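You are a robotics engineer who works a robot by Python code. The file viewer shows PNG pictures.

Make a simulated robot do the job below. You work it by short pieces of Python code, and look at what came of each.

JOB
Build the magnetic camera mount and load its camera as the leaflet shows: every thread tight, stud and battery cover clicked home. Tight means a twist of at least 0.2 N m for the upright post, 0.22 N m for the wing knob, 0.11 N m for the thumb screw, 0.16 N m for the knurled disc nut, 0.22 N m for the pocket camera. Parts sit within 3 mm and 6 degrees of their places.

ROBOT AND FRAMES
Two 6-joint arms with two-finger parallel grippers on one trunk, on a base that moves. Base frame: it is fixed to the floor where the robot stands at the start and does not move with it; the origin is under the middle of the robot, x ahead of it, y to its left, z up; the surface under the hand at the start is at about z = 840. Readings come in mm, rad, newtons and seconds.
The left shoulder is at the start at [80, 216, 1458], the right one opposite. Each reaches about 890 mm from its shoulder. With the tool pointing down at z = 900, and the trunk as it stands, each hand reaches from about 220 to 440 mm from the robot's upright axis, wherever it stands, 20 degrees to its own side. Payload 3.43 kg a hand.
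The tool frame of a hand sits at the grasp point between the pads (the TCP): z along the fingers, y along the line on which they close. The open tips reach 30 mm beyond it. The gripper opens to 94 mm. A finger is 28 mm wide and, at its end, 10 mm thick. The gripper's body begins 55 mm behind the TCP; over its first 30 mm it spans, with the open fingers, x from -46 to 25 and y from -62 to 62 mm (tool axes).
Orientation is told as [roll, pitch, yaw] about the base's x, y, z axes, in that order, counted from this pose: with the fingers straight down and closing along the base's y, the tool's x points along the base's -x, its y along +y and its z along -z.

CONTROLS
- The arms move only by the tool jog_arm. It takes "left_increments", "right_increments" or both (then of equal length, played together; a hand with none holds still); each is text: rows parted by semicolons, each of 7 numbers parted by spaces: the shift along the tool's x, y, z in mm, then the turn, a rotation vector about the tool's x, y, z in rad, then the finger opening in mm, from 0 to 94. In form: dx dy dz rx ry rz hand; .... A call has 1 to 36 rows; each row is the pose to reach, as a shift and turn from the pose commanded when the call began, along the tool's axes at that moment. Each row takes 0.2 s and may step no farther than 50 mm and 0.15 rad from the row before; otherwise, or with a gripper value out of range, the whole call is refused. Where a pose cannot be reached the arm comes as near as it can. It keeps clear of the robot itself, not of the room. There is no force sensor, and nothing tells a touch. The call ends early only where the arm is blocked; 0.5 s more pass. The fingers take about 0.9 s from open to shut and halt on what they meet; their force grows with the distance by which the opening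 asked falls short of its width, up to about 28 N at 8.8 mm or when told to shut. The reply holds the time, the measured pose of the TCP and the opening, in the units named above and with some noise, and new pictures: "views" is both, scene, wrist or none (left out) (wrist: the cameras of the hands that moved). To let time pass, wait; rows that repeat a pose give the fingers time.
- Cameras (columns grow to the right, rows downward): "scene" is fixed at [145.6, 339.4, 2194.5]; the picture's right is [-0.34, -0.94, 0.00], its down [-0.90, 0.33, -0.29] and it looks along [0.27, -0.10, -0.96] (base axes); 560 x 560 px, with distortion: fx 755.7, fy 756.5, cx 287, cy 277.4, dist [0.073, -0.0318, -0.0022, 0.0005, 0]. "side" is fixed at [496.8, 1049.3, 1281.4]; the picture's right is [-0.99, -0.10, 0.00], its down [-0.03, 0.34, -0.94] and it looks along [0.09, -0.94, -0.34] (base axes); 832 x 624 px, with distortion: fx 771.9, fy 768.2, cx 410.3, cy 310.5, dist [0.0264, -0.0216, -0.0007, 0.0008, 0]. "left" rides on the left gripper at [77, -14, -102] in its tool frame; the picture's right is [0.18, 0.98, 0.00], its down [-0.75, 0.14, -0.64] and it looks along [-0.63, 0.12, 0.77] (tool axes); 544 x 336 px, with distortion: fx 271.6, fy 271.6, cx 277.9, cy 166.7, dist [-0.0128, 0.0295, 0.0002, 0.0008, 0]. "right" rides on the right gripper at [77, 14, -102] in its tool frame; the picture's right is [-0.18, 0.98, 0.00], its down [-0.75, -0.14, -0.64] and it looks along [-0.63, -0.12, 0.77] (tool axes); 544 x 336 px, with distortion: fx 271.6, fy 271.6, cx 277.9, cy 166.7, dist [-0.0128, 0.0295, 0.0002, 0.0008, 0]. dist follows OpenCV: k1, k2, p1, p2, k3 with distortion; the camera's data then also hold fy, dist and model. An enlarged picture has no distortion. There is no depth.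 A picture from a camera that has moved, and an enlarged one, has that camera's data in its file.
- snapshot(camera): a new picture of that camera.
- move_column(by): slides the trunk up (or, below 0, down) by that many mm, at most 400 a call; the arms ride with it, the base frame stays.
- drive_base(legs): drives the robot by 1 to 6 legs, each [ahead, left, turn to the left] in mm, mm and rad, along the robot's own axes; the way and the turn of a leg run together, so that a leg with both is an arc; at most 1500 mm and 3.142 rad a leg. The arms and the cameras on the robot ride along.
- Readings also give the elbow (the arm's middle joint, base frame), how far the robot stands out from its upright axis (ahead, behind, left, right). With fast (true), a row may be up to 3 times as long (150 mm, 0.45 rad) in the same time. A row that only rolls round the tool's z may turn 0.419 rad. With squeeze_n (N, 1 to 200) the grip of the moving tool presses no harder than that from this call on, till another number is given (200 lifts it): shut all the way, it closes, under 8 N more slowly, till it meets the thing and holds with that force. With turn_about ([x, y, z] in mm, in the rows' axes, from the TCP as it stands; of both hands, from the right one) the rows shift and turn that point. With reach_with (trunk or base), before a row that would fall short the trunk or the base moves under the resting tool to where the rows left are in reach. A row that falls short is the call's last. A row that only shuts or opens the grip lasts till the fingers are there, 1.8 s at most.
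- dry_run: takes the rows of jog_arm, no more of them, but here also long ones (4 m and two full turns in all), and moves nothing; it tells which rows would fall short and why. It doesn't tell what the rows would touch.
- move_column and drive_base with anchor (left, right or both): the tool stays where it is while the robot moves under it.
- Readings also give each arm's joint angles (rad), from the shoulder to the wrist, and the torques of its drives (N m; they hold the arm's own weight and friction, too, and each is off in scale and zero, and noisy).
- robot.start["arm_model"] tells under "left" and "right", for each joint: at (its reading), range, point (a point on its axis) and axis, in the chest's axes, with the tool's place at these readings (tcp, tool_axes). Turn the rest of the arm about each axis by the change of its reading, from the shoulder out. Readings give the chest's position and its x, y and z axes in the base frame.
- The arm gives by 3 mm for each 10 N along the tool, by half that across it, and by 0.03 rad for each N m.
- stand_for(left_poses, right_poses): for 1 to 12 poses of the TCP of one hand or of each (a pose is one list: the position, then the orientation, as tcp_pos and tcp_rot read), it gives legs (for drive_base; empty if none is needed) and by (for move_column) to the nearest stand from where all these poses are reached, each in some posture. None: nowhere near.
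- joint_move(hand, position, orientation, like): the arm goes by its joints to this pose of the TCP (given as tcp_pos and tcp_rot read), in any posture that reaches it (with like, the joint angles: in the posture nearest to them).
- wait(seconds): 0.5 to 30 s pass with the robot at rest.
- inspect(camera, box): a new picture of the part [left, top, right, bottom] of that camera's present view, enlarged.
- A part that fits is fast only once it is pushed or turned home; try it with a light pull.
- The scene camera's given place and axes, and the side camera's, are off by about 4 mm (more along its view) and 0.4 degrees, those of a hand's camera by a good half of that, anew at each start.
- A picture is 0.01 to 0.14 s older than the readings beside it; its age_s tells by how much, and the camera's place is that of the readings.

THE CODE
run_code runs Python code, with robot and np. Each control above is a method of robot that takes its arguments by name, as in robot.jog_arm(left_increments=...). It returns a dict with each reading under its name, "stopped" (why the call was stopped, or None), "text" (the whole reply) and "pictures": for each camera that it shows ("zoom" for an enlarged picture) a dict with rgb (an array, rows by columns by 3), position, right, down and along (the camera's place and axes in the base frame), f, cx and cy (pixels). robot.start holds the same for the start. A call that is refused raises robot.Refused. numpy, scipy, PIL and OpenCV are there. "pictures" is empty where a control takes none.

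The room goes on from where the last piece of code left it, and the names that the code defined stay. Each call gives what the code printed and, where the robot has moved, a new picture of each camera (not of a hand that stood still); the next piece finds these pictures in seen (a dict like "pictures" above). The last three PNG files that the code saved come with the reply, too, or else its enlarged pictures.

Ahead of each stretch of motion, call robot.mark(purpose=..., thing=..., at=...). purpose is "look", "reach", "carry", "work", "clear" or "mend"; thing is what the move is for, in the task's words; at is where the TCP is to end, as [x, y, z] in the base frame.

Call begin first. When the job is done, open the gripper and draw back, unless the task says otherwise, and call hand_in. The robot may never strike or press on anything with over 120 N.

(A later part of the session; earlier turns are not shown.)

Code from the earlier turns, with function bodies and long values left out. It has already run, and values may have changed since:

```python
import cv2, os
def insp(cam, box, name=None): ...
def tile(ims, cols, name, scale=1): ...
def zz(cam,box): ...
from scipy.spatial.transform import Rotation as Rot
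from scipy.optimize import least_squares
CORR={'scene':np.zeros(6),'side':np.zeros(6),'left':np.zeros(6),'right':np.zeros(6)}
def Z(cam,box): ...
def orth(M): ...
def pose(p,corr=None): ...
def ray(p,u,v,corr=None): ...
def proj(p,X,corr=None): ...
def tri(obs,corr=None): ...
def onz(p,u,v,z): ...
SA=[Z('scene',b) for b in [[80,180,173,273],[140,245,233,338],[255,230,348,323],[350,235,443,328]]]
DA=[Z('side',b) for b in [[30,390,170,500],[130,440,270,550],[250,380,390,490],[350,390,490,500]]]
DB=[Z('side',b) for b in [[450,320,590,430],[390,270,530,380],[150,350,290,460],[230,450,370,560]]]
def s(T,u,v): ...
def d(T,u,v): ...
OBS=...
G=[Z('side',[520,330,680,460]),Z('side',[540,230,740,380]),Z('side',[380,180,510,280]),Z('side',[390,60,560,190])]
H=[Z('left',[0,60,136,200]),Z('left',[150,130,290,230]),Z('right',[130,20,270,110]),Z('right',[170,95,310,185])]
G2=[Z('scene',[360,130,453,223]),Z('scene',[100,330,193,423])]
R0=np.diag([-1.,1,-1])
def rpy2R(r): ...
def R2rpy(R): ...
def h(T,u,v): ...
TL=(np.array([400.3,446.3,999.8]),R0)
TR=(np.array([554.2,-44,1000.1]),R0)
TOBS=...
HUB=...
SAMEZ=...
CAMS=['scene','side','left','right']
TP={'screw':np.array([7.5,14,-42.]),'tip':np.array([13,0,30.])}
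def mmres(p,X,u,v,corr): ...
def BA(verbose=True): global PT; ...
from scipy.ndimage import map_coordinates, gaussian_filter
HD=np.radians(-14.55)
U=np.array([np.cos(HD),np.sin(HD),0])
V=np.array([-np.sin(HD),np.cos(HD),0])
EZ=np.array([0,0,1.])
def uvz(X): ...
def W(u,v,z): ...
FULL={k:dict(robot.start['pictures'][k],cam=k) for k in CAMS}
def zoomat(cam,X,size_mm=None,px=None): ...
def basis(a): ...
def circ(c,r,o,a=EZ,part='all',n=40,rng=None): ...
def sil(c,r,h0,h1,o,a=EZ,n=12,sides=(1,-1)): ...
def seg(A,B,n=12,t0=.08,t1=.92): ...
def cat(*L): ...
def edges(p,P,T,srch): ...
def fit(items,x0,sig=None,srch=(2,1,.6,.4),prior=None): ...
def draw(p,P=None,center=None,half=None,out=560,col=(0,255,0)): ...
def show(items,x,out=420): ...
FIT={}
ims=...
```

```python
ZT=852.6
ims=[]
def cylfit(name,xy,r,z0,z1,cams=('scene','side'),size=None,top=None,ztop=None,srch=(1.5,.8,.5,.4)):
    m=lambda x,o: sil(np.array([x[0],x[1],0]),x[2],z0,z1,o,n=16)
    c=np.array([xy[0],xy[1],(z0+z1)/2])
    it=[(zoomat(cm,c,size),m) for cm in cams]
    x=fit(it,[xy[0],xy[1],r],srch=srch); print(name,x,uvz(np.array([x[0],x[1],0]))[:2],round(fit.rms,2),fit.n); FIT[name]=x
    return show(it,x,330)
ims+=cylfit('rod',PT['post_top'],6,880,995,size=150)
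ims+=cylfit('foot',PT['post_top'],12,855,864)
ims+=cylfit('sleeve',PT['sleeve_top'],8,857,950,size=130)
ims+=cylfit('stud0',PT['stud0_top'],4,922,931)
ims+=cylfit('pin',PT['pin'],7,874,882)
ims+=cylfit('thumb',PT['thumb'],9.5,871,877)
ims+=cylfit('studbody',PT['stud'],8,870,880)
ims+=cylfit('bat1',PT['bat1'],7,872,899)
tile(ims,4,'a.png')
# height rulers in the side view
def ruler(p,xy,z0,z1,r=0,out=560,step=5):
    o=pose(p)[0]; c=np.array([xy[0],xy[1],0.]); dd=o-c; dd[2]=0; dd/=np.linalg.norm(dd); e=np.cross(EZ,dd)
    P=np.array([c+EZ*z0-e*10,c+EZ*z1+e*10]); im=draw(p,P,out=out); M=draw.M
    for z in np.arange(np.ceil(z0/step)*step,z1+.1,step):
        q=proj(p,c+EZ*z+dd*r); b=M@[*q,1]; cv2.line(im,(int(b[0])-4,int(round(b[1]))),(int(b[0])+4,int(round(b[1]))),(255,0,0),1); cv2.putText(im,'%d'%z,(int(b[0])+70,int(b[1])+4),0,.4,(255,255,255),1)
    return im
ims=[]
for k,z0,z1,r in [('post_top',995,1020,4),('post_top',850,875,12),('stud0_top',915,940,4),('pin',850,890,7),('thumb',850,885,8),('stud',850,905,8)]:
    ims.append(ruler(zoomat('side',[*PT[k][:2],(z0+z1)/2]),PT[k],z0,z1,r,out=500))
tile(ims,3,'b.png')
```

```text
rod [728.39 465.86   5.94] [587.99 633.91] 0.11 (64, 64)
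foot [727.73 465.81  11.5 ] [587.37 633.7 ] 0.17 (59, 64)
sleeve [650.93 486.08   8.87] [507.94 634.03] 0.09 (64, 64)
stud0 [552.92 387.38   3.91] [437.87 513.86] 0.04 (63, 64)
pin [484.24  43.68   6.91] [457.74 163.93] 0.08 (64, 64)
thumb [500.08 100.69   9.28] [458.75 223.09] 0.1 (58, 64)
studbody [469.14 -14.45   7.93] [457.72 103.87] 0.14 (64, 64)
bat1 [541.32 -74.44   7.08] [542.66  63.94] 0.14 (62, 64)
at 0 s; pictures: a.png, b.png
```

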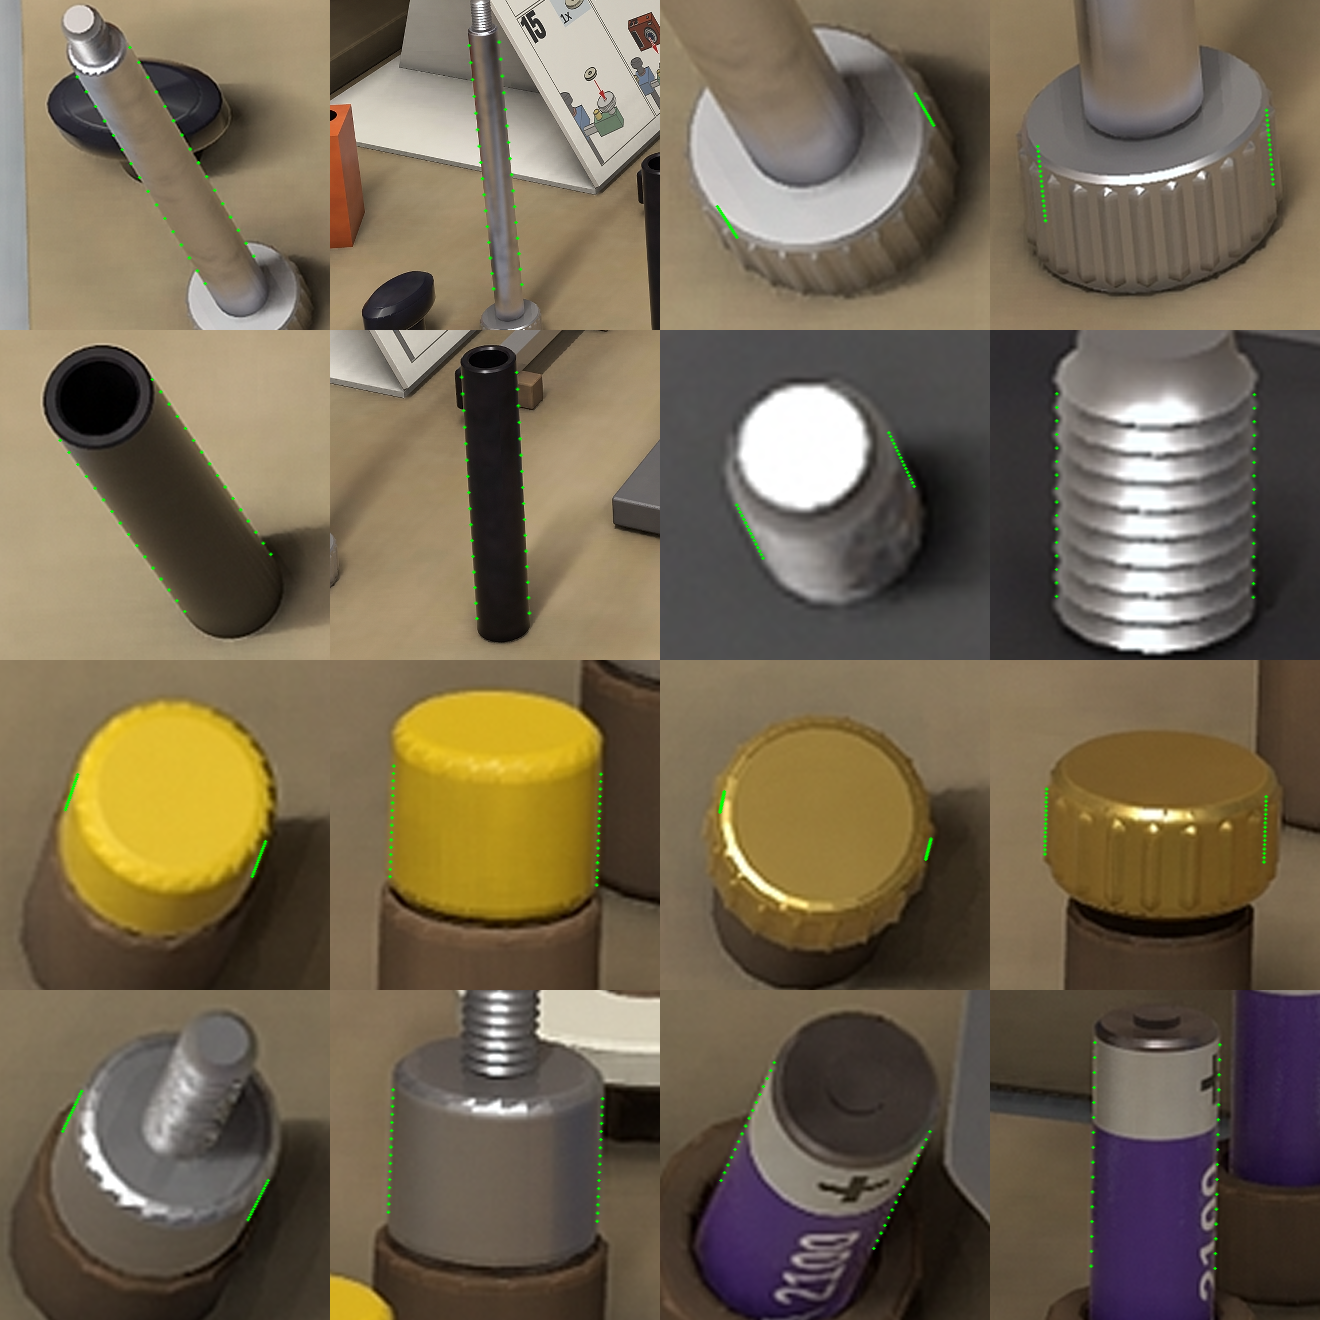

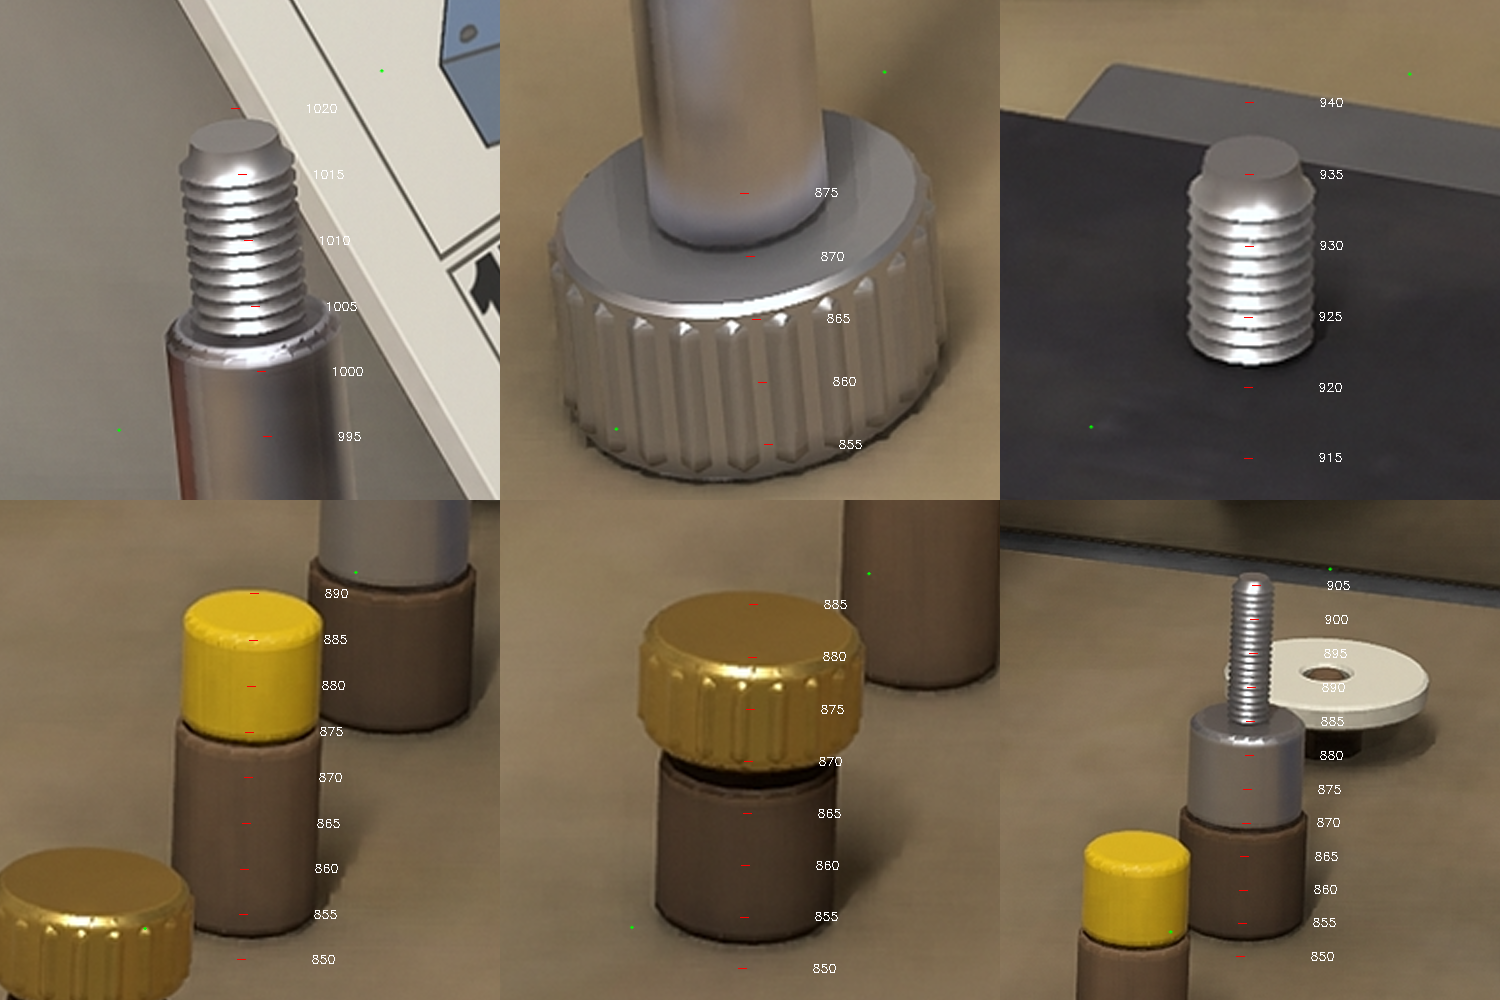

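```python
for c in('scene','side'):
    p=FULL[c]
K={c:(np.array([[FULL[c]['f'],0,FULL[c]['cx']],[0,FULL[c]['fy'],FULL[c]['cy']],[0,0,1]]),np.array(FULL[c]['dist'])) for c in CAMS}
def fo(c,u,v,p=None):
    p=FULL[c] if p is None else p
    x,y=cv2.undistortPoints(np.array([[[u,v]]],float),K[c][0],K[c][1])[0,0]; return (p,x*p['f']+p['cx'],y*p['f']+p['cy'])
for n,a,b in [('polish bl',(83,68),(80,181)),('polish br',(169,62),(166,161)),('dust bl',(211,58),(203,152)),('wip bl',(345,45),(293,131)),('leaf bl',(177,202),(258,455)),('polish tl',(80,53),(69,149))]:
    X,e=tri([fo('scene',*a),fo('side',*b)]); print(n,X,uvz(X),e)
for n,a in [('table fl',(49,373)),('table f',(505,328))]: print(n,uvz(onz(*fo('scene',*a),840)))
for n,a in [('board fl',(92,361)),('board fr',(487,323)),('board bl',(85,117))]: print(n,uvz(onz(*fo('scene',*a),852.6)))
print('leaf top left', )
o,dd=ray(*fo('side',116,207)); t=(515-o@V)/(dd@V); print(uvz(o+t*dd))
for k in PT: print(k,uvz(PT[k]))
A=[zoomat('scene',W(640,650,870)),zoomat('side',W(640,650,870)),zoomat('scene',W(580,530,870)),zoomat('side',W(580,530,870),130),zoomat('scene',W(375,95,870)),zoomat('side',W(375,95,870))]
tile([a['rgb'][:560,:] if a['cam']=='scene' else a['rgb'][33:593,136:696] for a in A],3,'a.png')
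```

```text
polish bl [ 850.01  408.26 1162.35] [ 720.19  608.71 1162.35] [1.5296554155496618, 1.5296554155496291]
polish br [ 820.93  281.63 1159.79] [ 723.85  478.83 1159.79] [1.3443593635521867, 1.3443593635522497]
dust bl [ 804.78  218.1  1160.53] [ 724.18  413.28 1160.53] [1.0119089363227314, 1.0119089363224676]
wip bl [ 753.79   13.97 1161.05] [ 726.11  202.9  1161.05] [0.4215839998107753, 0.4215839998109064]
leaf bl [727.84 342.35 853.66] [618.49 514.22 853.66] [0.6211642009943873, 0.6211642009942202]
polish tl [ 857.88  403.66 1189.3 ] [ 728.95  606.23 1189.3 ] [1.1173982494964632, 1.117398249496275]
table fl [315.64 761.89 840.  ]
table f [317.69 -68.45 840.  ]
board fl [327.2  682.42 852.6 ]
board fr [327.51 -33.84 852.6 ]
board bl [813.2  682.44 852.6 ]
leaf top left
[ 765.21  515.   1116.26]
post_top [ 587.53  633.86 1016.03]
sleeve_top [507.84 633.81 956.11]
stud0_top [437.98 513.88 933.99]
cube_bl [467.21 538.49 920.64]
cube_br [467.49 489.23 920.61]
cube_fr [408.28 489.13 920.75]
cube_fl [408.4  538.4  920.87]
plate_bl [497.16 568.48 865.35]
g_bl [423.79 351.72 874.89]
g_br [431.93 294.54 874.95]
g_fr [410.57 291.53 875.04]
g_fl [402.5  348.64 875.04]
g_h1 [415.15 336.55 875.06]
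g_h2 [420.05 302.77 874.96]
brass [377.8  303.83 863.61]
red1 [377.73 243.99 863.73]
red2 [377.73 183.92 863.75]
thumb [457.94 223.39 878.64]
pin [457.74 163.83 884.42]
stud [457.31 104.2  902.73]
white [462.71  34.33 863.99]
b_1 [397.16 120.37 877.49]
b_2 [412.03  73.46 877.91]
b_h1 [398.27  80.71 878.12]
c_1 [782.11 636.92 912.17]
c_2 [796.54 608.9  912.18]
c_3 [716.77 567.45 912.14]
c_4 [702.14 595.58 912.17]
c_b4 [702.32 595.7  852.49]
c_b3 [716.94 567.68 852.28]
c_btn [775.99 616.24 913.4 ]
c_h1 [738.1  591.81 912.24]
c_h2 [722.   583.66 912.21]
bar_h [577.89 417.83 874.05]
bat1 [542.99  63.7  901.48]
bat2 [542.71   8.59 901.45]
disc [519.46 322.13 861.87]
plate_fr [378.12 380.43 865.25]
plate_br [497.12 379.49 865.33]
card_r [612.71  22.84 884.59]
card_l [612.85  45.93 883.77]
leaf_r [615.44  93.19 858.12]
at 0 s; pictures: a.png
```

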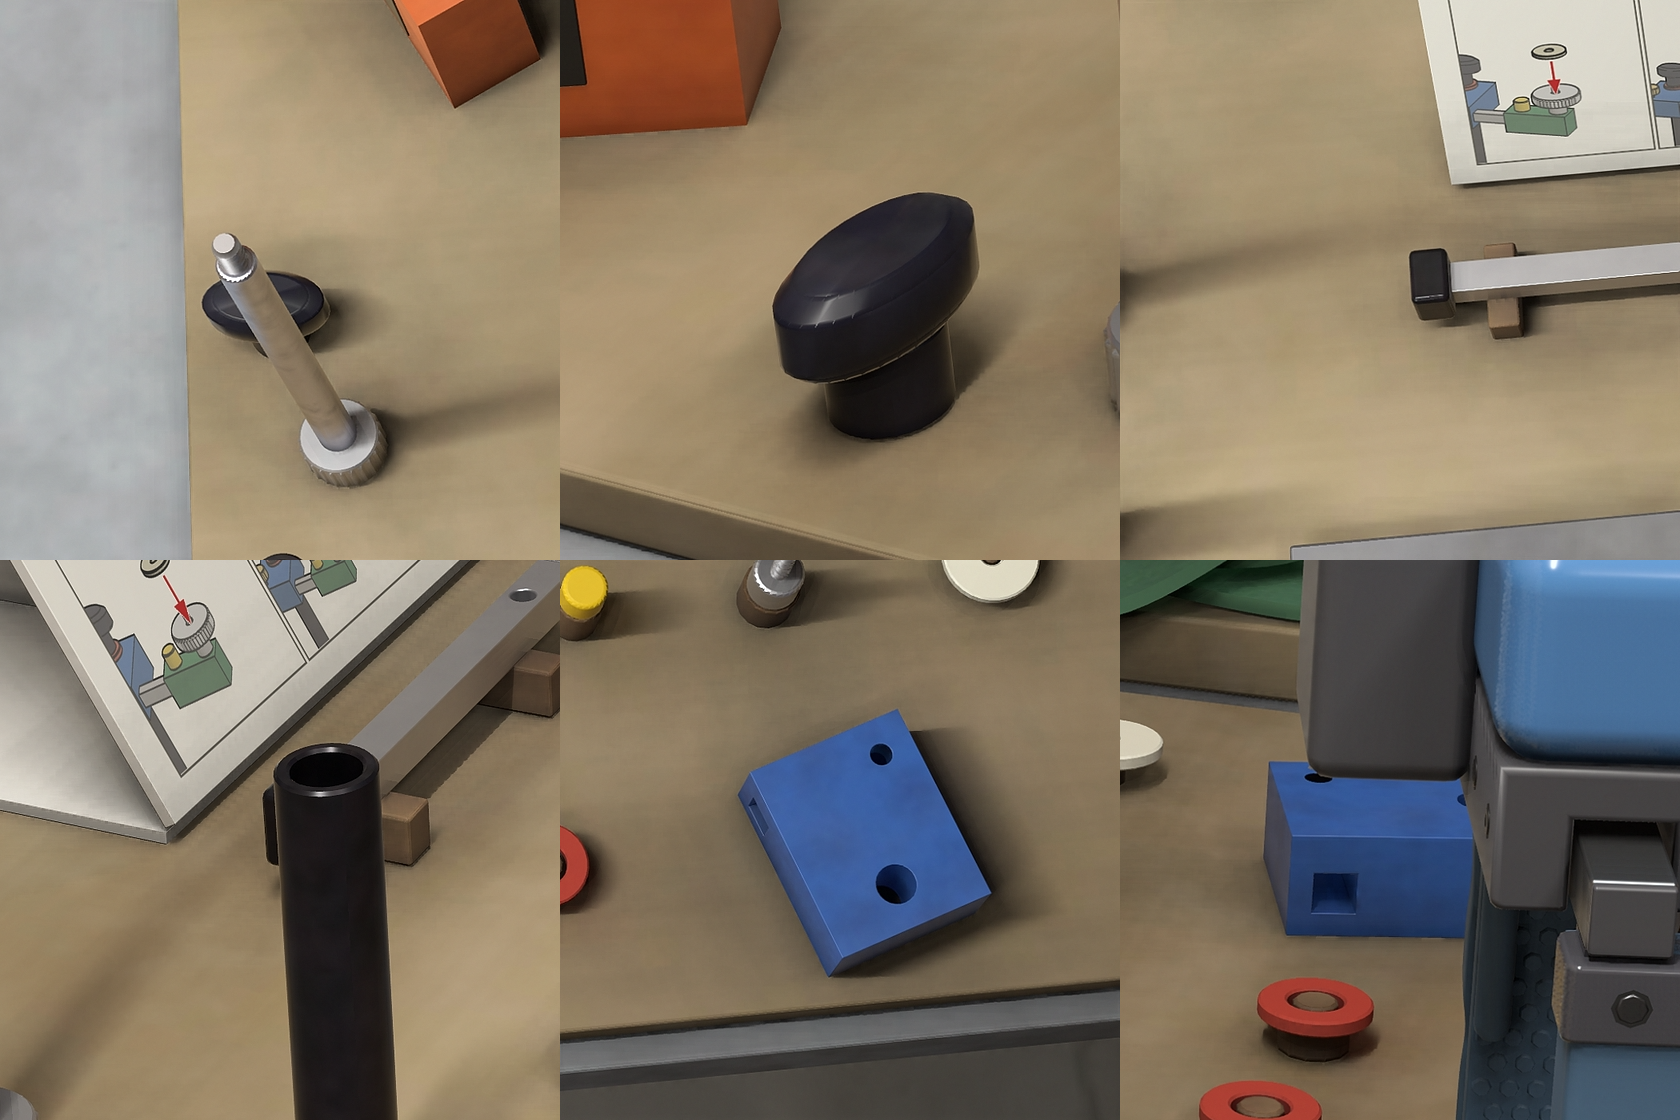

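```python
AM=robot.start['arm_model']
def fk(side,q):
    m=AM[side]; R=np.eye(3); t=np.zeros(3); pts=[]
    for i in range(7):
        a=np.array(m['axis'][i],float); p=np.array(m['point'][i],float); pts.append(R@p+t)
        if np.linalg.norm(a)<.5: continue
        Ri=Rot.from_rotvec(a/np.linalg.norm(a)*(q[i]-m['at'][i])).as_matrix(); t=t+R@(p-Ri@p); R=R@Ri
    return R@np.array(m['tcp'])+t, R@np.array(m['tool_axes']).T, pts
def Rz(a): return Rot.from_rotvec([0,0,a]).as_matrix()
def TOOL(yaw=0,tilt=0,roll=0):
    """yaw in degrees from the table's forward; tilt>0: fingers point forward (away from the hand camera's side)"""
    return Rz(HD+np.radians(yaw))@Rot.from_euler('y',-np.radians(tilt)).as_matrix()@Rot.from_euler('x',np.radians(roll)).as_matrix()@R0
def ik(side,X,R,base,zc,q0=None):
    """base=(x,y,heading); returns q, margin to the limits, error"""
    Rb=Rz(base[2]); Xc=Rb.T@(X-np.array([base[0],base[1],zc])); Rc=Rb.T@R
    sg=1 if side=='left' else -1
    w=Xc-205*Rc[:,2]-np.array([79.7,sg*215.6,.2]); az=np.arctan2(w[1],w[0]); dd=np.hypot(w[0],w[1]); L=np.linalg.norm(w); a,b=364.3,319.7
    if L>a+b-3: return None,-(L-a-b+3)/100,L
    t1=np.arctan2(dd,-w[2])-np.arccos((a*a+L*L-b*b)/(2*a*L)); t2=t1+np.pi-np.arccos((a*a+b*b-L*L)/(2*a*b))
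    j2=t1-.1019; j4=t2+.1158-j2; best=None
    for j7 in ([-2,0,2] if q0 is None else [q0[6]]):
        def f(y):
            Rr=fk(side,[sg*az,j2,0,j4,*y])[1]; return Rot.from_matrix(Rr.T@Rc).as_rotvec()
        S=least_squares(f,[0,-1.5,j7] if q0 is None else q0[4:]); y=S.x.copy()
        if q0 is None: y=(y+np.pi)%(2*np.pi)-np.pi
        q=np.array([sg*az,j2,0,j4,*y]); rg=np.array(AM[side]['range']); mg=np.delete(np.minimum(q-rg[:,0],rg[:,1]-q),2).min()
        if S.cost<1e-6 and (best is None or (y[1]<0,mg)>(best[0][5]<0,best[1])): best=(q,mg,L)
    return best
def stand(u,v,th): X=W(u,v,0); return (X[0],X[1],HD+np.radians(th))
def zrange(side,X,R,base):
    ok=[z for z in np.arange(1100,1510,12) if ik(side,X,R,base,z,[0,0,0,0,0,-1.5,0])[1]>.01]
    return (int(min(ok)),int(max(ok))) if ok else None
print(ik('left',np.array([400.6,446.3,1000]),R0,(0,0,0),1457.5), ik('right',np.array([554.2,-44,1000]),R0,(0,0,0),1457.5))
tasks=[('right','brass',W(378,304,889),TOOL()),('right','brass on',W(438,514,975),TOOL()),('left','post',W(588,634,990),TOOL()),('left','post on',W(438,514,1080),TOOL()),
('left','sleeve',W(508,634,930),TOOL(0,30)),('left','sleeve on',W(438,514,1175),TOOL(0,30)),('right','red',W(378,184,889),TOOL()),('right','red on',W(438,514,1125),TOOL()),('right','blue',W(375,95,886),TOOL()),
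('left','knob',W(630,650,895),TOOL()),('left','knob on',W(438,514,1130),TOOL()),('left','bar',W(578,510,888),TOOL()),('left','bar on',W(405,660,1080),TOOL()),('left','bar in',W(405,555,1080),TOOL()),
('right','thumb',W(458,223,900),TOOL()),('right','thumb on',W(405,527,1120),TOOL())]
for st in [(-113,626,-12),(-130,600,-8),(-150,560,0),(-100,650,-15)]:
    print(st,[(n,zrange(sd,X,R,stand(*st))) for sd,n,X,R in tasks])
# knob
kn=lambda x,o: cat(sil(np.array([x[0],x[1],0]),x[2],855,861,o))
X,e=tri([(A[0],272,303),(A[1],875-560+136,250+33)]); print(uvz(X),e)
```

```text
(array([ 0.62,  0.15,  0.  ,  1.85, -0.  , -2.  , -0.62]), np.float64(0.0024666628771048416), np.float64(469.1018972462167)) (array([-0.35,  0.45,  0.  ,  1.42,  0.  , -1.87,  0.35]), np.float64(0.13786398942762235), np.float64(564.3173752419821))
(-113, 626, -12) [('brass', (1328, 1508)), ('brass on', (1376, 1508)), ('post', (1304, 1496)), ('post on', (1484, 1508)), ('sleeve', (1172, 1508)), ('sleeve on', (1436, 1508)), ('red', (1304, 1508)), ('red on', None), ('blue', (1268, 1496)), ('knob', (1148, 1316)), ('knob on', None), ('bar', (1124, 1292)), ('bar on', None), ('bar in', None), ('thumb', (1268, 1472)), ('thumb on', None)]
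(-130, 600, -8) [('brass', (1328, 1508)), ('brass on', (1364, 1508)), ('post', (1268, 1448)), ('post on', (1472, 1508)), ('sleeve', (1160, 1508)), ('sleeve on', (1424, 1508)), ('red', (1316, 1508)), ('red on', None), ('blue', (1280, 1508)), ('knob', (1100, 1220)), ('knob on', None), ('bar', (1100, 1220)), ('bar on', None), ('bar in', (1508, 1508)), ('thumb', (1268, 1484)), ('thumb on', None)]
(-150, 560, 0) [('brass', (1340, 1508)), ('brass on', (1364, 1508)), ('post', (1100, 1292)), ('post on', (1436, 1508)), ('sleeve', (1112, 1508)), ('sleeve on', (1388, 1508)), ('red', (1328, 1508)), ('red on', None), ('blue', (1304, 1508)), ('knob', None), ('knob on', (1496, 1508)), ('bar', None), ('bar on', (1508, 1508)), ('bar in', (1484, 1508)), ('thumb', (1292, 1508)), ('thumb on', None)]
(-100, 650, -15) [('brass', (1328, 1508)), ('brass on', (1376, 1508)), ('post', (1328, 1508)), ('post on', (1484, 1508)), ('sleeve', (1184, 1508)), ('sleeve on', (1448, 1508)), ('red', (1304, 1508)), ('red on', None), ('blue', (1256, 1472)), ('knob', (1184, 1364)), ('knob on', None), ('bar', (1148, 1328)), ('bar on', None), ('bar in', None), ('thumb', (1256, 1472)), ('thumb on', None)]
[630.07 651.2  878.06] [1.2523375928240592, 1.2523375928240308]
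at 0 s; pictures: none, as the robot has not moved
```

```python
LOG=[]; LAST=robot.start
def R2p(R,yaw0=0):
    y,t,r=Rot.from_matrix(Rz(-HD)@R@R0).as_euler('ZYX',degrees=True); y=y+360*np.round((yaw0-y)/360); return np.array([y,-t,r])
CMD={'left':np.array([*uvz(np.array([400.4,446.3,1000.])),14.55,0,0,94]),'right':np.array([*uvz(np.array([554.2,-44,1000.])),14.55,0,0,94])}
def meas(side,r=None):
    r=LAST if r is None else r
    return np.array([*uvz(np.array(r[side+'_tcp_pos'])),*R2p(rpy2R(r[side+'_tcp_rot']),CMD[side][3]),r[side+'_width']])
def note(r,sides=('left','right'),quiet=False):
    global LAST; LAST=r; LOG.append((r['time'],{k:CMD[k].copy() for k in CMD},{k:v for k,v in r.items() if k not in('pictures','text')}))
    if r['stopped']: print('STOPPED:',r['stopped'])
    if not quiet:
        for sd in sides:
            m=meas(sd); print('t=%.1f'%r['time'],sd,'at',m,'err',(m-CMD[sd])[:6],'zc',r['chest position'][2],'j6,7',r[sd+'_joint angles'][5:],'tq',r[sd+'_joint torques'])
def wp(prev,**k):
    q=np.array(prev,float).copy()
    for i,n in enumerate(['u','v','z','yaw','tilt','roll','w']):
        if n in k: q[i]=k[n]
        if 'd'+n in k: q[i]+=k['d'+n]
    return q
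def plan(side,steps,blend=.4,start=None):
    """steps: dicts of absolute (u,v,z,yaw,tilt,roll,w) or relative (du,..) values, sp mm/s, rs deg/s"""
    q=(CMD[side] if start is None else start).copy(); T=[0.];Q=[q]
    for st in steps:
        n=wp(q,**st); dt=max(np.linalg.norm(n[:3]-q[:3])/st.get('sp',220),np.linalg.norm(n[3:6]-q[3:6])/st.get('rs',40),abs(n[6]-q[6])/100,st.get('t',.02))
        T.append(T[-1]+dt);Q.append(n);q=n
    T=np.array(T);Q=np.array(Q); N=int(np.ceil((T[-1]+blend)/.2-1e-6)); T*=(N*.2-blend)/T[-1]
    out=[]
    for k in range(1,N+1):
        ts=k*.2-np.linspace(0,blend,21); out.append([np.interp(ts,T,Q[:,i]).mean() for i in range(7)])
    out=np.array(out); out[-1]=Q[-1]; return out
def rows(side,P,c=None):
    c=CMD[side] if c is None else c; Rc=TOOL(*c[3:6]); o=[]; prev=np.zeros(3)
    for q in P:
        dp=Rc.T@(W(*q[:3])-W(*c[:3])); rv=Rot.from_matrix(Rc.T@TOOL(*q[3:6])).as_rotvec(); a=np.linalg.norm(rv)
        if a>1e-6:
            rv=min([rv,rv*(a-2*np.pi)/a],key=lambda x:np.linalg.norm(x-prev))
        prev=rv; o.append('%.3f %.3f %.3f %.5f %.5f %.5f %.2f'%(*dp,*rv,np.clip(q[6],0,94)))
    return '; '.join(o)
def play(PP,dry=False,quiet=False,**kw):
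    n=max(len(p) for p in PP.values()); PP={k:np.vstack([p]+[p[-1:]]*(n-len(p))) for k,p in PP.items()}
    if dry:
        idx=np.unique(np.linspace(0,n-1,min(n,36)).round().astype(int))
        t=robot.dry_run(**{k+'_increments':rows(k,p[idx]) for k,p in PP.items()})['text']; print(n,'rows:',t); return t
    nc=int(np.ceil(n/36)); 
    for ch in np.array_split(np.arange(n),nc):
        r=robot.jog_arm(**{k+'_increments':rows(k,p[ch]) for k,p in PP.items()},**kw)
        for k,p in PP.items(): CMD[k]=p[ch[-1]].copy()
        note(r,list(PP),quiet or (ch[-1]<n-1))
        if r['stopped'] or 'short' in r['text']: print(r['text']); raise RuntimeError('stopped')
    return r
def go(left=None,right=None,dry=False,blend=.4,quiet=False,**kw):
    PP={k:plan(k,st,blend) for k,st in(('left',left),('right',right)) if st is not None}
    return play(PP,dry,quiet,**kw)
def resync(r,keep_tilt=True):
    for sd in CMD:
        m=meas(sd,r); CMD[sd][:2]=m[:2]; CMD[sd][3]=m[3]
def basepose(r=None):
    r=LAST if r is None else r
    c=np.array(r['chest position']); a=np.array(r['chest axes'])[0]; return c[0],c[1],np.arctan2(a[1],a[0])
def legto(u,v,th):
    x0,y0,h0=basepose(); x,y,hh=stand(u,v,th); t=hh-h0; dd=(Rz(-h0-t/2)@np.array([x-x0,y-y0,0]))[:2]
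    if abs(t)>1e-4: dd*=t/2/np.sin(t/2)
    return [float(dd[0]),float(dd[1]),float(t)]
def drive(legs,**kw):
    b0=basepose(); r=robot.drive_base(legs=legs,**kw); b1=basepose(r)
    for sd in CMD:
        if kw.get('anchor') in(sd,'both'): continue
        X=W(*CMD[sd][:3]); X=Rz(b1[2]-b0[2])@(X-[b0[0],b0[1],0])+[b1[0],b1[1],0]; CMD[sd][:3]=uvz(X); CMD[sd][3]+=np.degrees(b1[2]-b0[2])
    note(r); print('base',uvz(np.array([b1[0],b1[1],0]))[:2],np.degrees(b1[2]-HD)); return r
def column(by,**kw):
    z0=LAST['chest position'][2]; r=robot.move_column(by=float(by),**kw)
    for sd in CMD:
        if kw.get('anchor') not in(sd,'both'): CMD[sd][2]+=by
    note(r); print('chest moved',r['chest position'][2]-z0); return r
def mark(p,t,u,v,z): robot.mark(purpose=p,thing=t,at=[float(a) for a in W(u,v,z)])
st=(-132,668,-15.8)
tasks=[('right','brass',W(378,304,889),TOOL()),('right','brass on',W(438,514,975),TOOL()),('left','post',W(588,634,985),TOOL()),('left','post over',W(588,634,1060),TOOL()),('left','post on',W(438,514,1080),TOOL()),
('left','sleeve',W(508,634,930),TOOL(-30,30)),('left','sleeve on',W(438,514,1175),TOOL(-30,30)),('right','red',W(378,184,889),TOOL()),('right','red on',W(438,514,1125),TOOL()),('right','blue',W(375,95,886),TOOL()),
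('left','knob',W(630,650,886),TOOL()),('left','knob on',W(438,514,1128),TOOL()),('left','bar',W(578,530,888),TOOL(-90,40)),('left','bar on',W(405,670,1080),TOOL(-90,40)),('left','bar in',W(405,555,1080),TOOL(-90,40)),
('right','thumb',W(458,223,900),TOOL()),('right','thumb on',W(405,527,1120),TOOL())]
print([(n,zrange(sd,X,R,stand(*st))) for sd,n,X,R in tasks])
print(legto(*st))
mark('reach','brass washer',378,304,889)
r=drive([legto(*st)]); print(r['text'])
```

```text
[('brass', (1304, 1508)), ('brass on', (1352, 1508)), ('post', (1268, 1460)), ('post over', (1352, 1508)), ('post on', (1460, 1508)), ('sleeve', (1160, 1508)), ('sleeve on', (1400, 1508)), ('red', (1268, 1484)), ('red on', (1496, 1508)), ('blue', (1220, 1412)), ('knob', (1100, 1256)), ('knob on', (1508, 1508)), ('bar', (1100, 1352)), ('bar on', (1412, 1508)), ('bar in', (1340, 1508)), ('thumb', (1208, 1400)), ('thumb on', None)]
[-140.44216985223173, 673.7729931308677, -0.529707427980279]
t=5.1 left at [ 367.51 1002.58  999.7   -15.13    0.06   -0.     94.1 ] err [-1.12  1.47 -0.3   0.04  0.06 -0.  ] zc 1457.3 j6,7 [-2.004, -0.623] tq [-0.58, 10.61, -0.73, 7.73, -0.03, 0.01, -0.05]
t=5.1 right at [386.66 489.75 999.3  -15.13   0.06  -0.    94.2 ] err [-2.07  2.09 -0.7   0.04  0.06 -0.  ] zc 1457.3 j6,7 [-1.869, 0.347] tq [0.96, 16.57, -1.22, 6.96, 0.14, 0.24, 0.06]
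base [-134.73  675.93] -15.173560615894656
time: 5.1
left_tcp_pos: [607.6, 878.1, 999.7]
left_tcp_rot: [0.0, -0.001, -0.518]
left_width: 94.1
left_joint angles: [0.623, 0.152, 0.0, 1.852, 0.0, -2.004, -0.623]
left_joint torques: [-0.58, 10.61, -0.73, 7.73, -0.03, 0.01, -0.05]
left_elbow: [305.1, 849.3, 1105.5]
right_tcp_pos: [497.3, 376.9, 999.3]
right_tcp_rot: [0.0, -0.001, -0.518]
right_width: 94.2
right_joint angles: [-0.347, 0.447, 0.0, 1.422, 0.0, -1.869, 0.347]
right_joint torques: [0.96, 16.57, -1.22, 6.96, 0.14, 0.24, 0.06]
right_elbow: [188.6, 431.6, 1146.7]
trunk travel left (down, up): [-789.0, 51.0]
robot x, y, heading: [39.0, 686.2, -0.518]
stands out: [603.0, 355.0, 508.0, 320.0]
chest position: [39.4, 688.1, 1457.3]
chest axes: [[0.8684, -0.4958, -0.0003], [0.4958, 0.8684, 0.0009], [-0.0002, -0.0009, 1.0]]
at 5 s; pictures: scene, right, left, side
```

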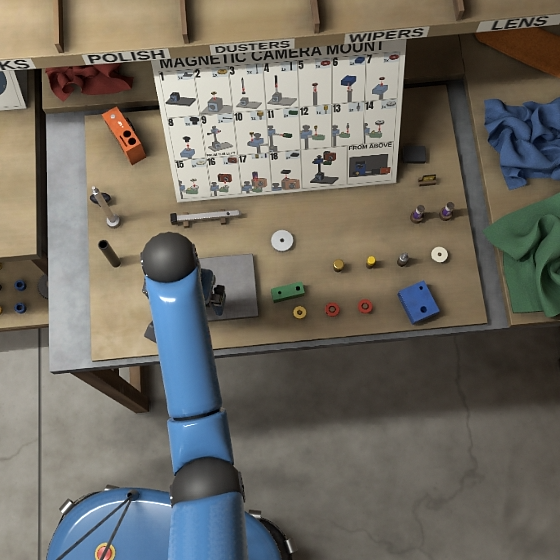

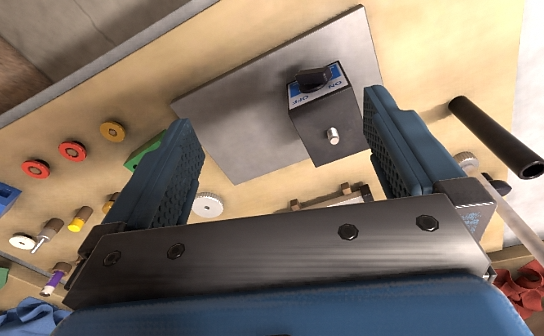

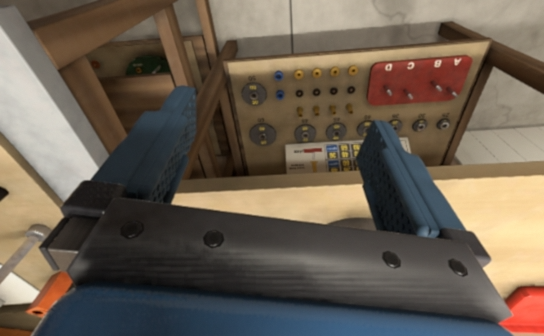

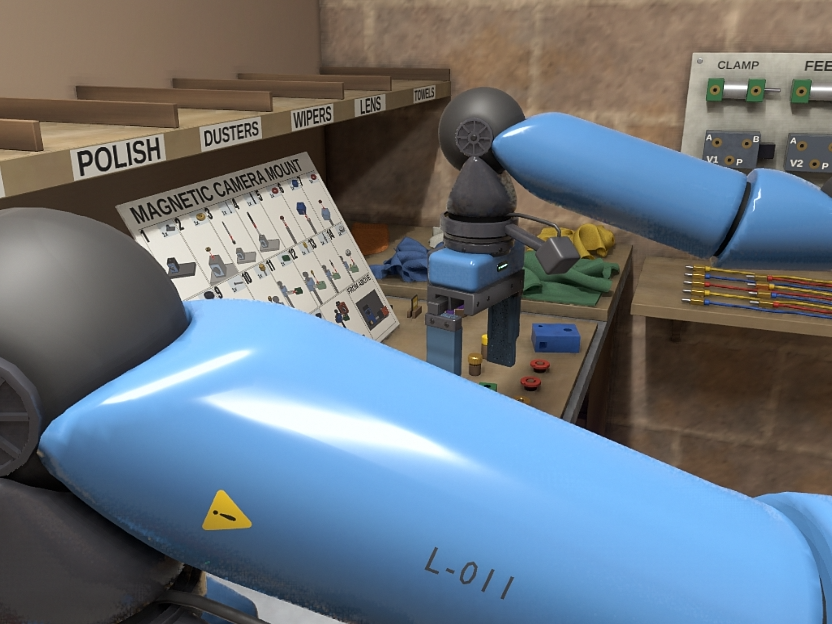

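```python
resync(LAST)
def tcp(side,r=None):
    r=LAST if r is None else r; return np.array(r[side+'_tcp_pos'],float),rpy2R(r[side+'_tcp_rot'])
def findcirc(p,X,r,a=EZ,srch=(1.2,.7,.4),part='all'):
    R=pose(p)[1]; m=lambda x,o: circ(X+R[:,0]*x[0]+R[:,1]*x[1],x[2],o,a,part,n=32)
    x=fit([(p,m)],[0,0,r],[3,3,.3],srch); q=proj(p,X+R[:,0]*x[0]+R[:,1]*x[1]); return (p,q[0],q[1]),x,show([(p,m)],x,200)[0]
def screws(side,cam,sy,add=True,w=None):
    T=tcp(side); w=LAST[side+'_width'] if w is None else w; t=TP['screw']; ims=[]
    p=zoomat(cam,T[0]+T[1]@[0,sy*(w/2+t[1]),t[2]])
    for sx in(-1,1):
        ob,x,im=findcirc(p,T[0]+T[1]@[sx*t[0],sy*(w/2+t[1]),t[2]],2.3,T[1][:,1]); print(side,cam,sx,x,round(fit.rms,2)); ims.append(im)
        if add: TOBS.append(('screw',sx,sy,w,T,ob))
    return ims
ims=screws('right','side',1)
A=[zoomat('right',PT['stud0_top'],110),zoomat('right',PT['red1'],150),zoomat('right',PT['sleeve_top'],100),zoomat('right',PT['disc'],100)]
tile([a['rgb'] for a in A],2,'b.png',1.5)
tile(ims,4,'a.png')
B=[zoomat('scene',W(635,40,865)),zoomat('side',W(380,95,865))]
tile([b['rgb'] for b in B],2,'c.png')
```

```text
right side -1 [-0.07 -0.47  2.47] 0.13
right side 1 [-0.15 -0.5   2.47] 0.14
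at 5 s; pictures: b.png, a.png, c.png
```

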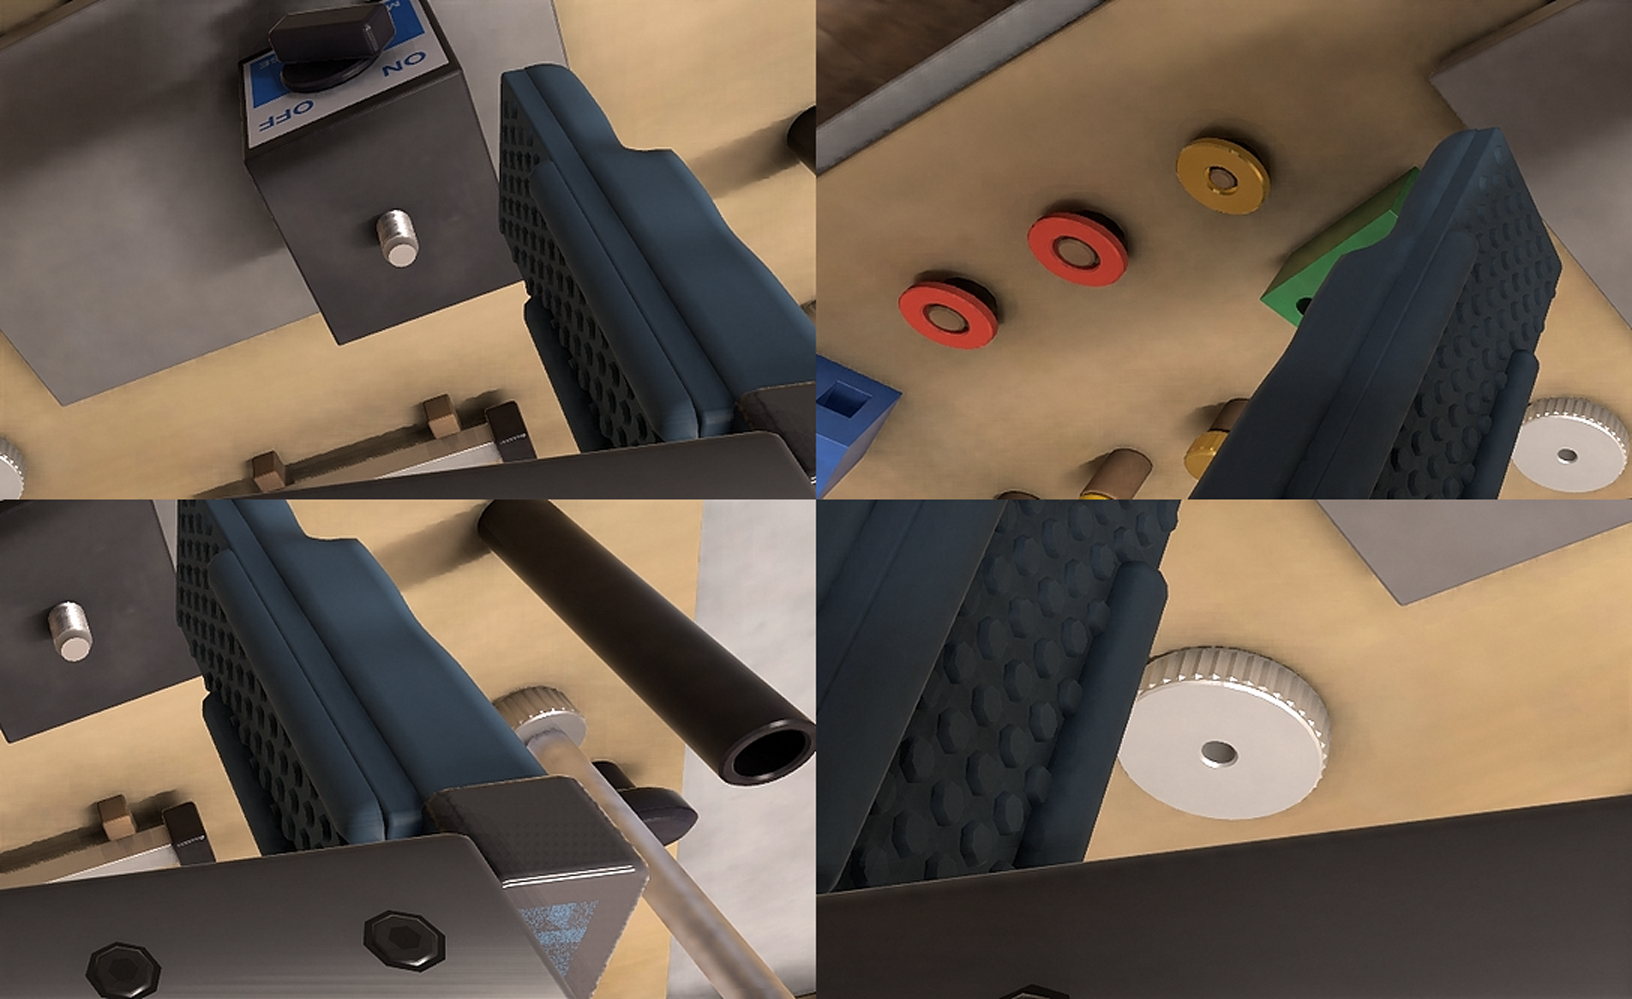

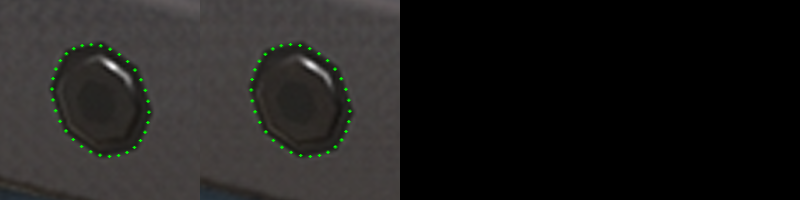

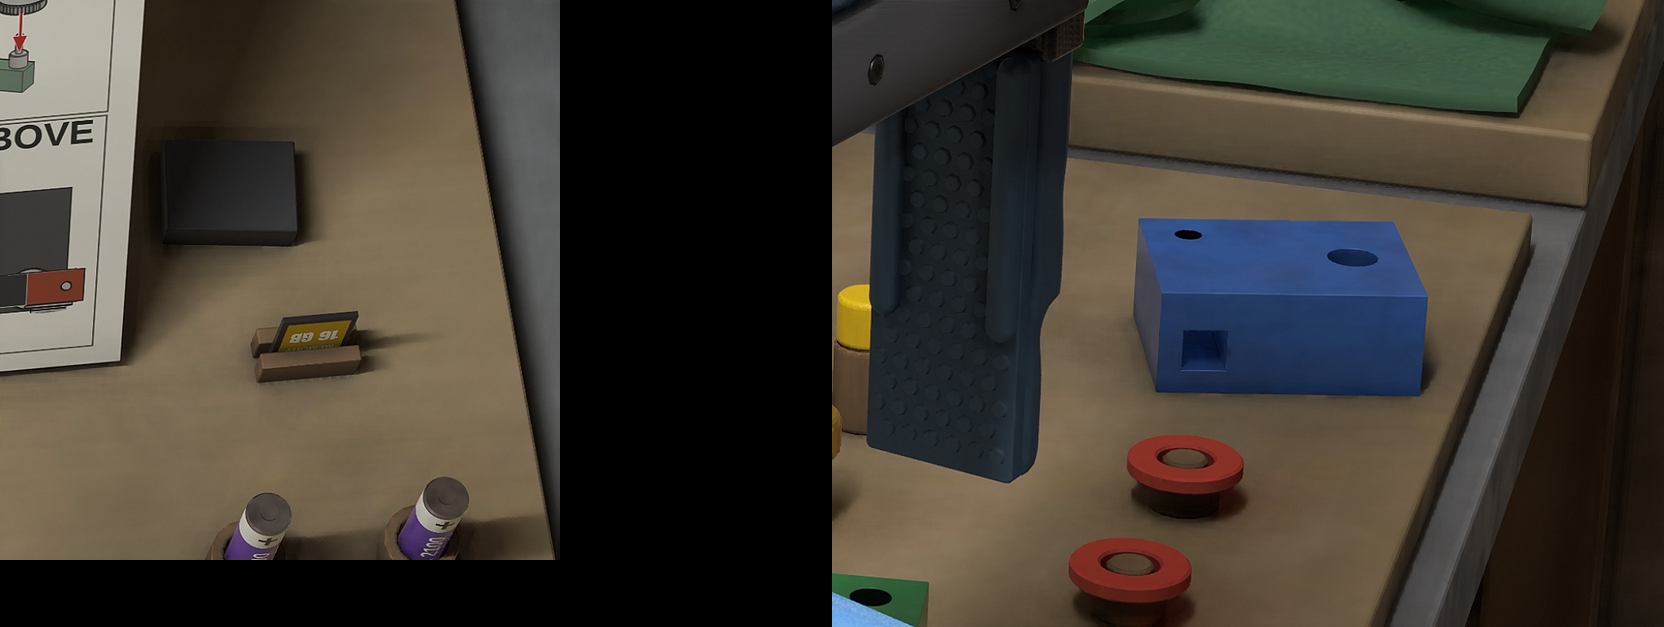

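```python
for k,o in {'stud0_top':h(A,401,253),'cube_br':h(A,337,345),'cube_fr':h(A,246,160),'cube_fl':h(A,460,70),'plate_br':h(A,62,406),'red1':h(A,1075,252),'red2':h(A,947,317),'brass':h(A,1221,180),'sleeve_top':h(A,768,752),'disc':h(A,1218,754)}.items():
    print(k,mmres(o[0],PT[k],o[1],o[2],None)); OBS[k].append(o)
TOBS.append(('tip',1,1,94,tcp('right'),h(A,502,72))); TOBS.append(('tip',1,-1,94,tcp('right'),h(A,1500,128)))
TOBS.append(('tip',1,-1,94,tcp('right'),(B[1],1010-832,482))); TOBS.append(('tip',-1,-1,94,tcp('right'),(B[1],868-832,446)))
BA()
def boxedges(c,R,dims,o,skip=(),n=10):
    """visible edges of a box; c is the centre of its top face"""
    a,b,hh=dims; ctr=c-R[:,2]*hh/2; hs=np.array([a,b,hh])/2; ol=R.T@(o-ctr); L=[]
    for i in range(3):
        j,k=[(1,2),(0,2),(0,1)][i]
        for sj in(-1,1):
            for sk in(-1,1):
                if (i,sj,sk) in skip: continue
                if sj*ol[j]>hs[j] or sk*ol[k]>hs[k]:
                    A_=np.zeros(3);A_[j]=sj*hs[j];A_[k]=sk*hs[k];B_=A_.copy();A_[i]=-hs[i];B_[i]=hs[i]; L.append(seg(ctr+R@A_,ctr+R@B_,n))
    return cat(*L)
def RY(yaw,rx=0,ry=0): return Rz(HD+np.radians(yaw))@Rot.from_rotvec(np.radians([rx,ry,0])).as_matrix()
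def sq(c,R,w,hh,n=5):
    P=[c+R[:,0]*a*w/2+R[:,2]*b*hh/2 for a,b in[(-1,-1),(1,-1),(1,1),(-1,1)]]; return cat(*[seg(P[i],P[(i+1)%4],n,.15,.85) for i in range(4)])
def bluefull(x,o):
    R=RY(x[3]); c=W(*x[:3]); L=[boxedges(c,R,x[4:7],o),circ(c+R[:,0]*x[7],x[8],o,n=20),circ(c+R[:,0]*x[9]+R[:,1]*x[10],x[11],o,n=14)]
    L.append(sq(c+R[:,0]*x[9]-R[:,1]*x[5]/2-EZ*x[12],R,x[13],x[13])); return cat(*L)
c0=W(375,87.5,877.7)
it=[(zoomat('scene',c0),bluefull),(B[1],bluefull)]
x=fit(it,[376,87.7,877.7,197.6,60,49,25,15,6.3,-20,13.5,3.3,13,10.5],[3,3,2,3]+[3]*10); print(x,fit.rms); BLUE=x
tile(show(it,x,600),2,'a.png')
```

```text
stud0_top [ 1.62 -0.72]
cube_br [ 1.82 -1.14]
cube_fr [ 0.67 -0.89]
cube_fl [ 1.38 -1.29]
plate_br [ 1.47 -1.34]
red1 [ 0.66 -0.66]
red2 [ 0.24 -0.24]
brass [ 0.63 -1.2 ]
sleeve_top [ 1.68 -0.63]
disc [ 1.18 -0.88]
g_fl scene [0.09 0.72]
tip 1 -1 right [-0.    0.75]
tip -1 -1 right [-0.52  0.66]
tip 1 -1 right [ 0.47 -0.76]
hub [-0.09 -0.5 ]
hub [0.03 0.15]
scene [ 1.2   0.23 -2.69] [-0.35  0.26 -0.11]
side [ 3.57  1.48 -6.05] [ 0.23  0.12 -0.03]
left [-1.51 -1.08 -1.06] [ 0.02 -0.29 -0.13]
right [ 1.29 -0.83 -2.51] [ 0.13  0.13 -0.05]
{'screw': array([  7.52,  16.45, -48.63]), 'tip': array([13.19,  0.61, 29.87])} 38.10869883689162
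[376.41  87.68 878.31 198.05  59.14  49.91  25.71  19.25   6.03 -18.63  13.94   3.28  14.87  10.59] 0.08784031167128031
at 5 s; pictures: a.png
```

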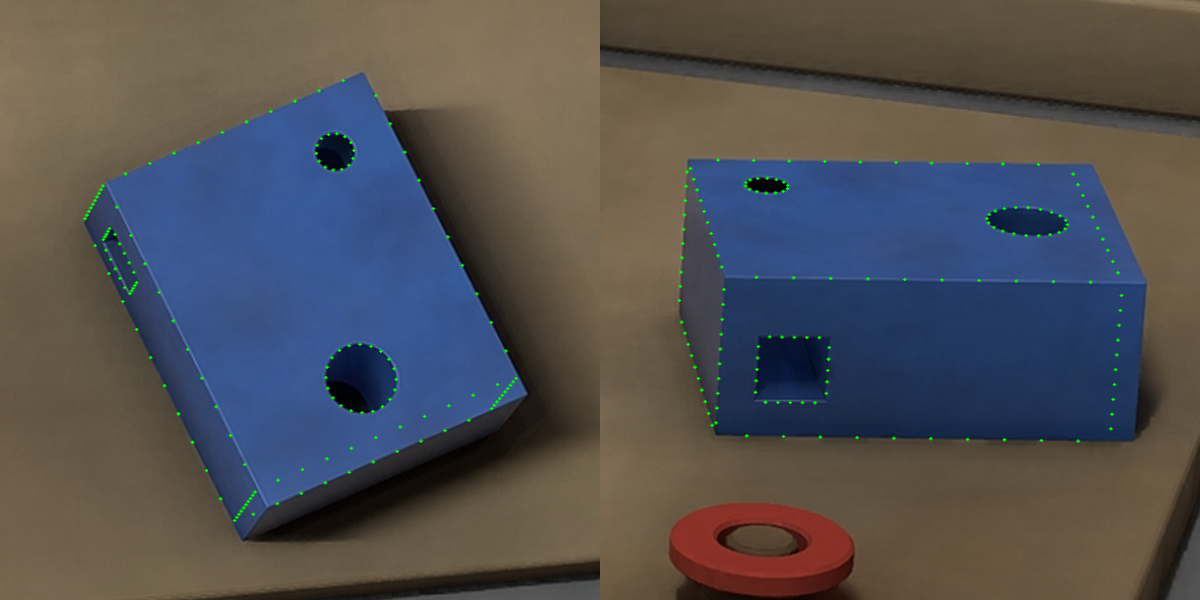

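```python
x=BLUE.copy(); x[0]-=1.9;x[1]-=.6;x[4]=63;x[7]-=2;x[9]-=2
x=fit(it,x,[3,3,2,3]+[3]*10); print(x,fit.rms); BLUE=x
for k in['brass','red1','red2','stud0_top','post_top','sleeve_top','cube_fl']: print(k,uvz(PT[k]))
L=[dict(u=480,v=800,z=1065,yaw=-5),dict(u=588,v=634,z=1065,yaw=0,w=40)]
Rr=[dict(u=378,v=360,z=965,yaw=-3,w=50),dict(u=378,v=304,z=915,yaw=0,w=40,sp=150)]
go(left=L,right=Rr,dry=True)
```

```text
[374.69  87.12 878.33 198.07  62.76  49.88  25.73  17.44   6.03 -20.44  13.95   3.28  14.89  10.6 ] 0.07100483439900666
brass [377.92 302.91 863.73]
red1 [377.81 243.22 863.89]
red2 [377.82 183.31 863.9 ]
stud0_top [437.99 512.55 933.54]
post_top [ 587.31  632.44 1015.21]
sleeve_top [507.74 632.33 955.43]
cube_fl [408.51 537.08 920.53]
12 rows: left hand would fall short: row 2, 3, 4, 5, 6, 7, 8 (row 2: joint 5 at its end (1 is at the shoulder); short by 22.0 mm and 0.017 rad; another posture of the arm reaches the last pose; with reach_with the robot looks for a place from which the rows are in reach)
at 5 s; pictures: scene, side
```

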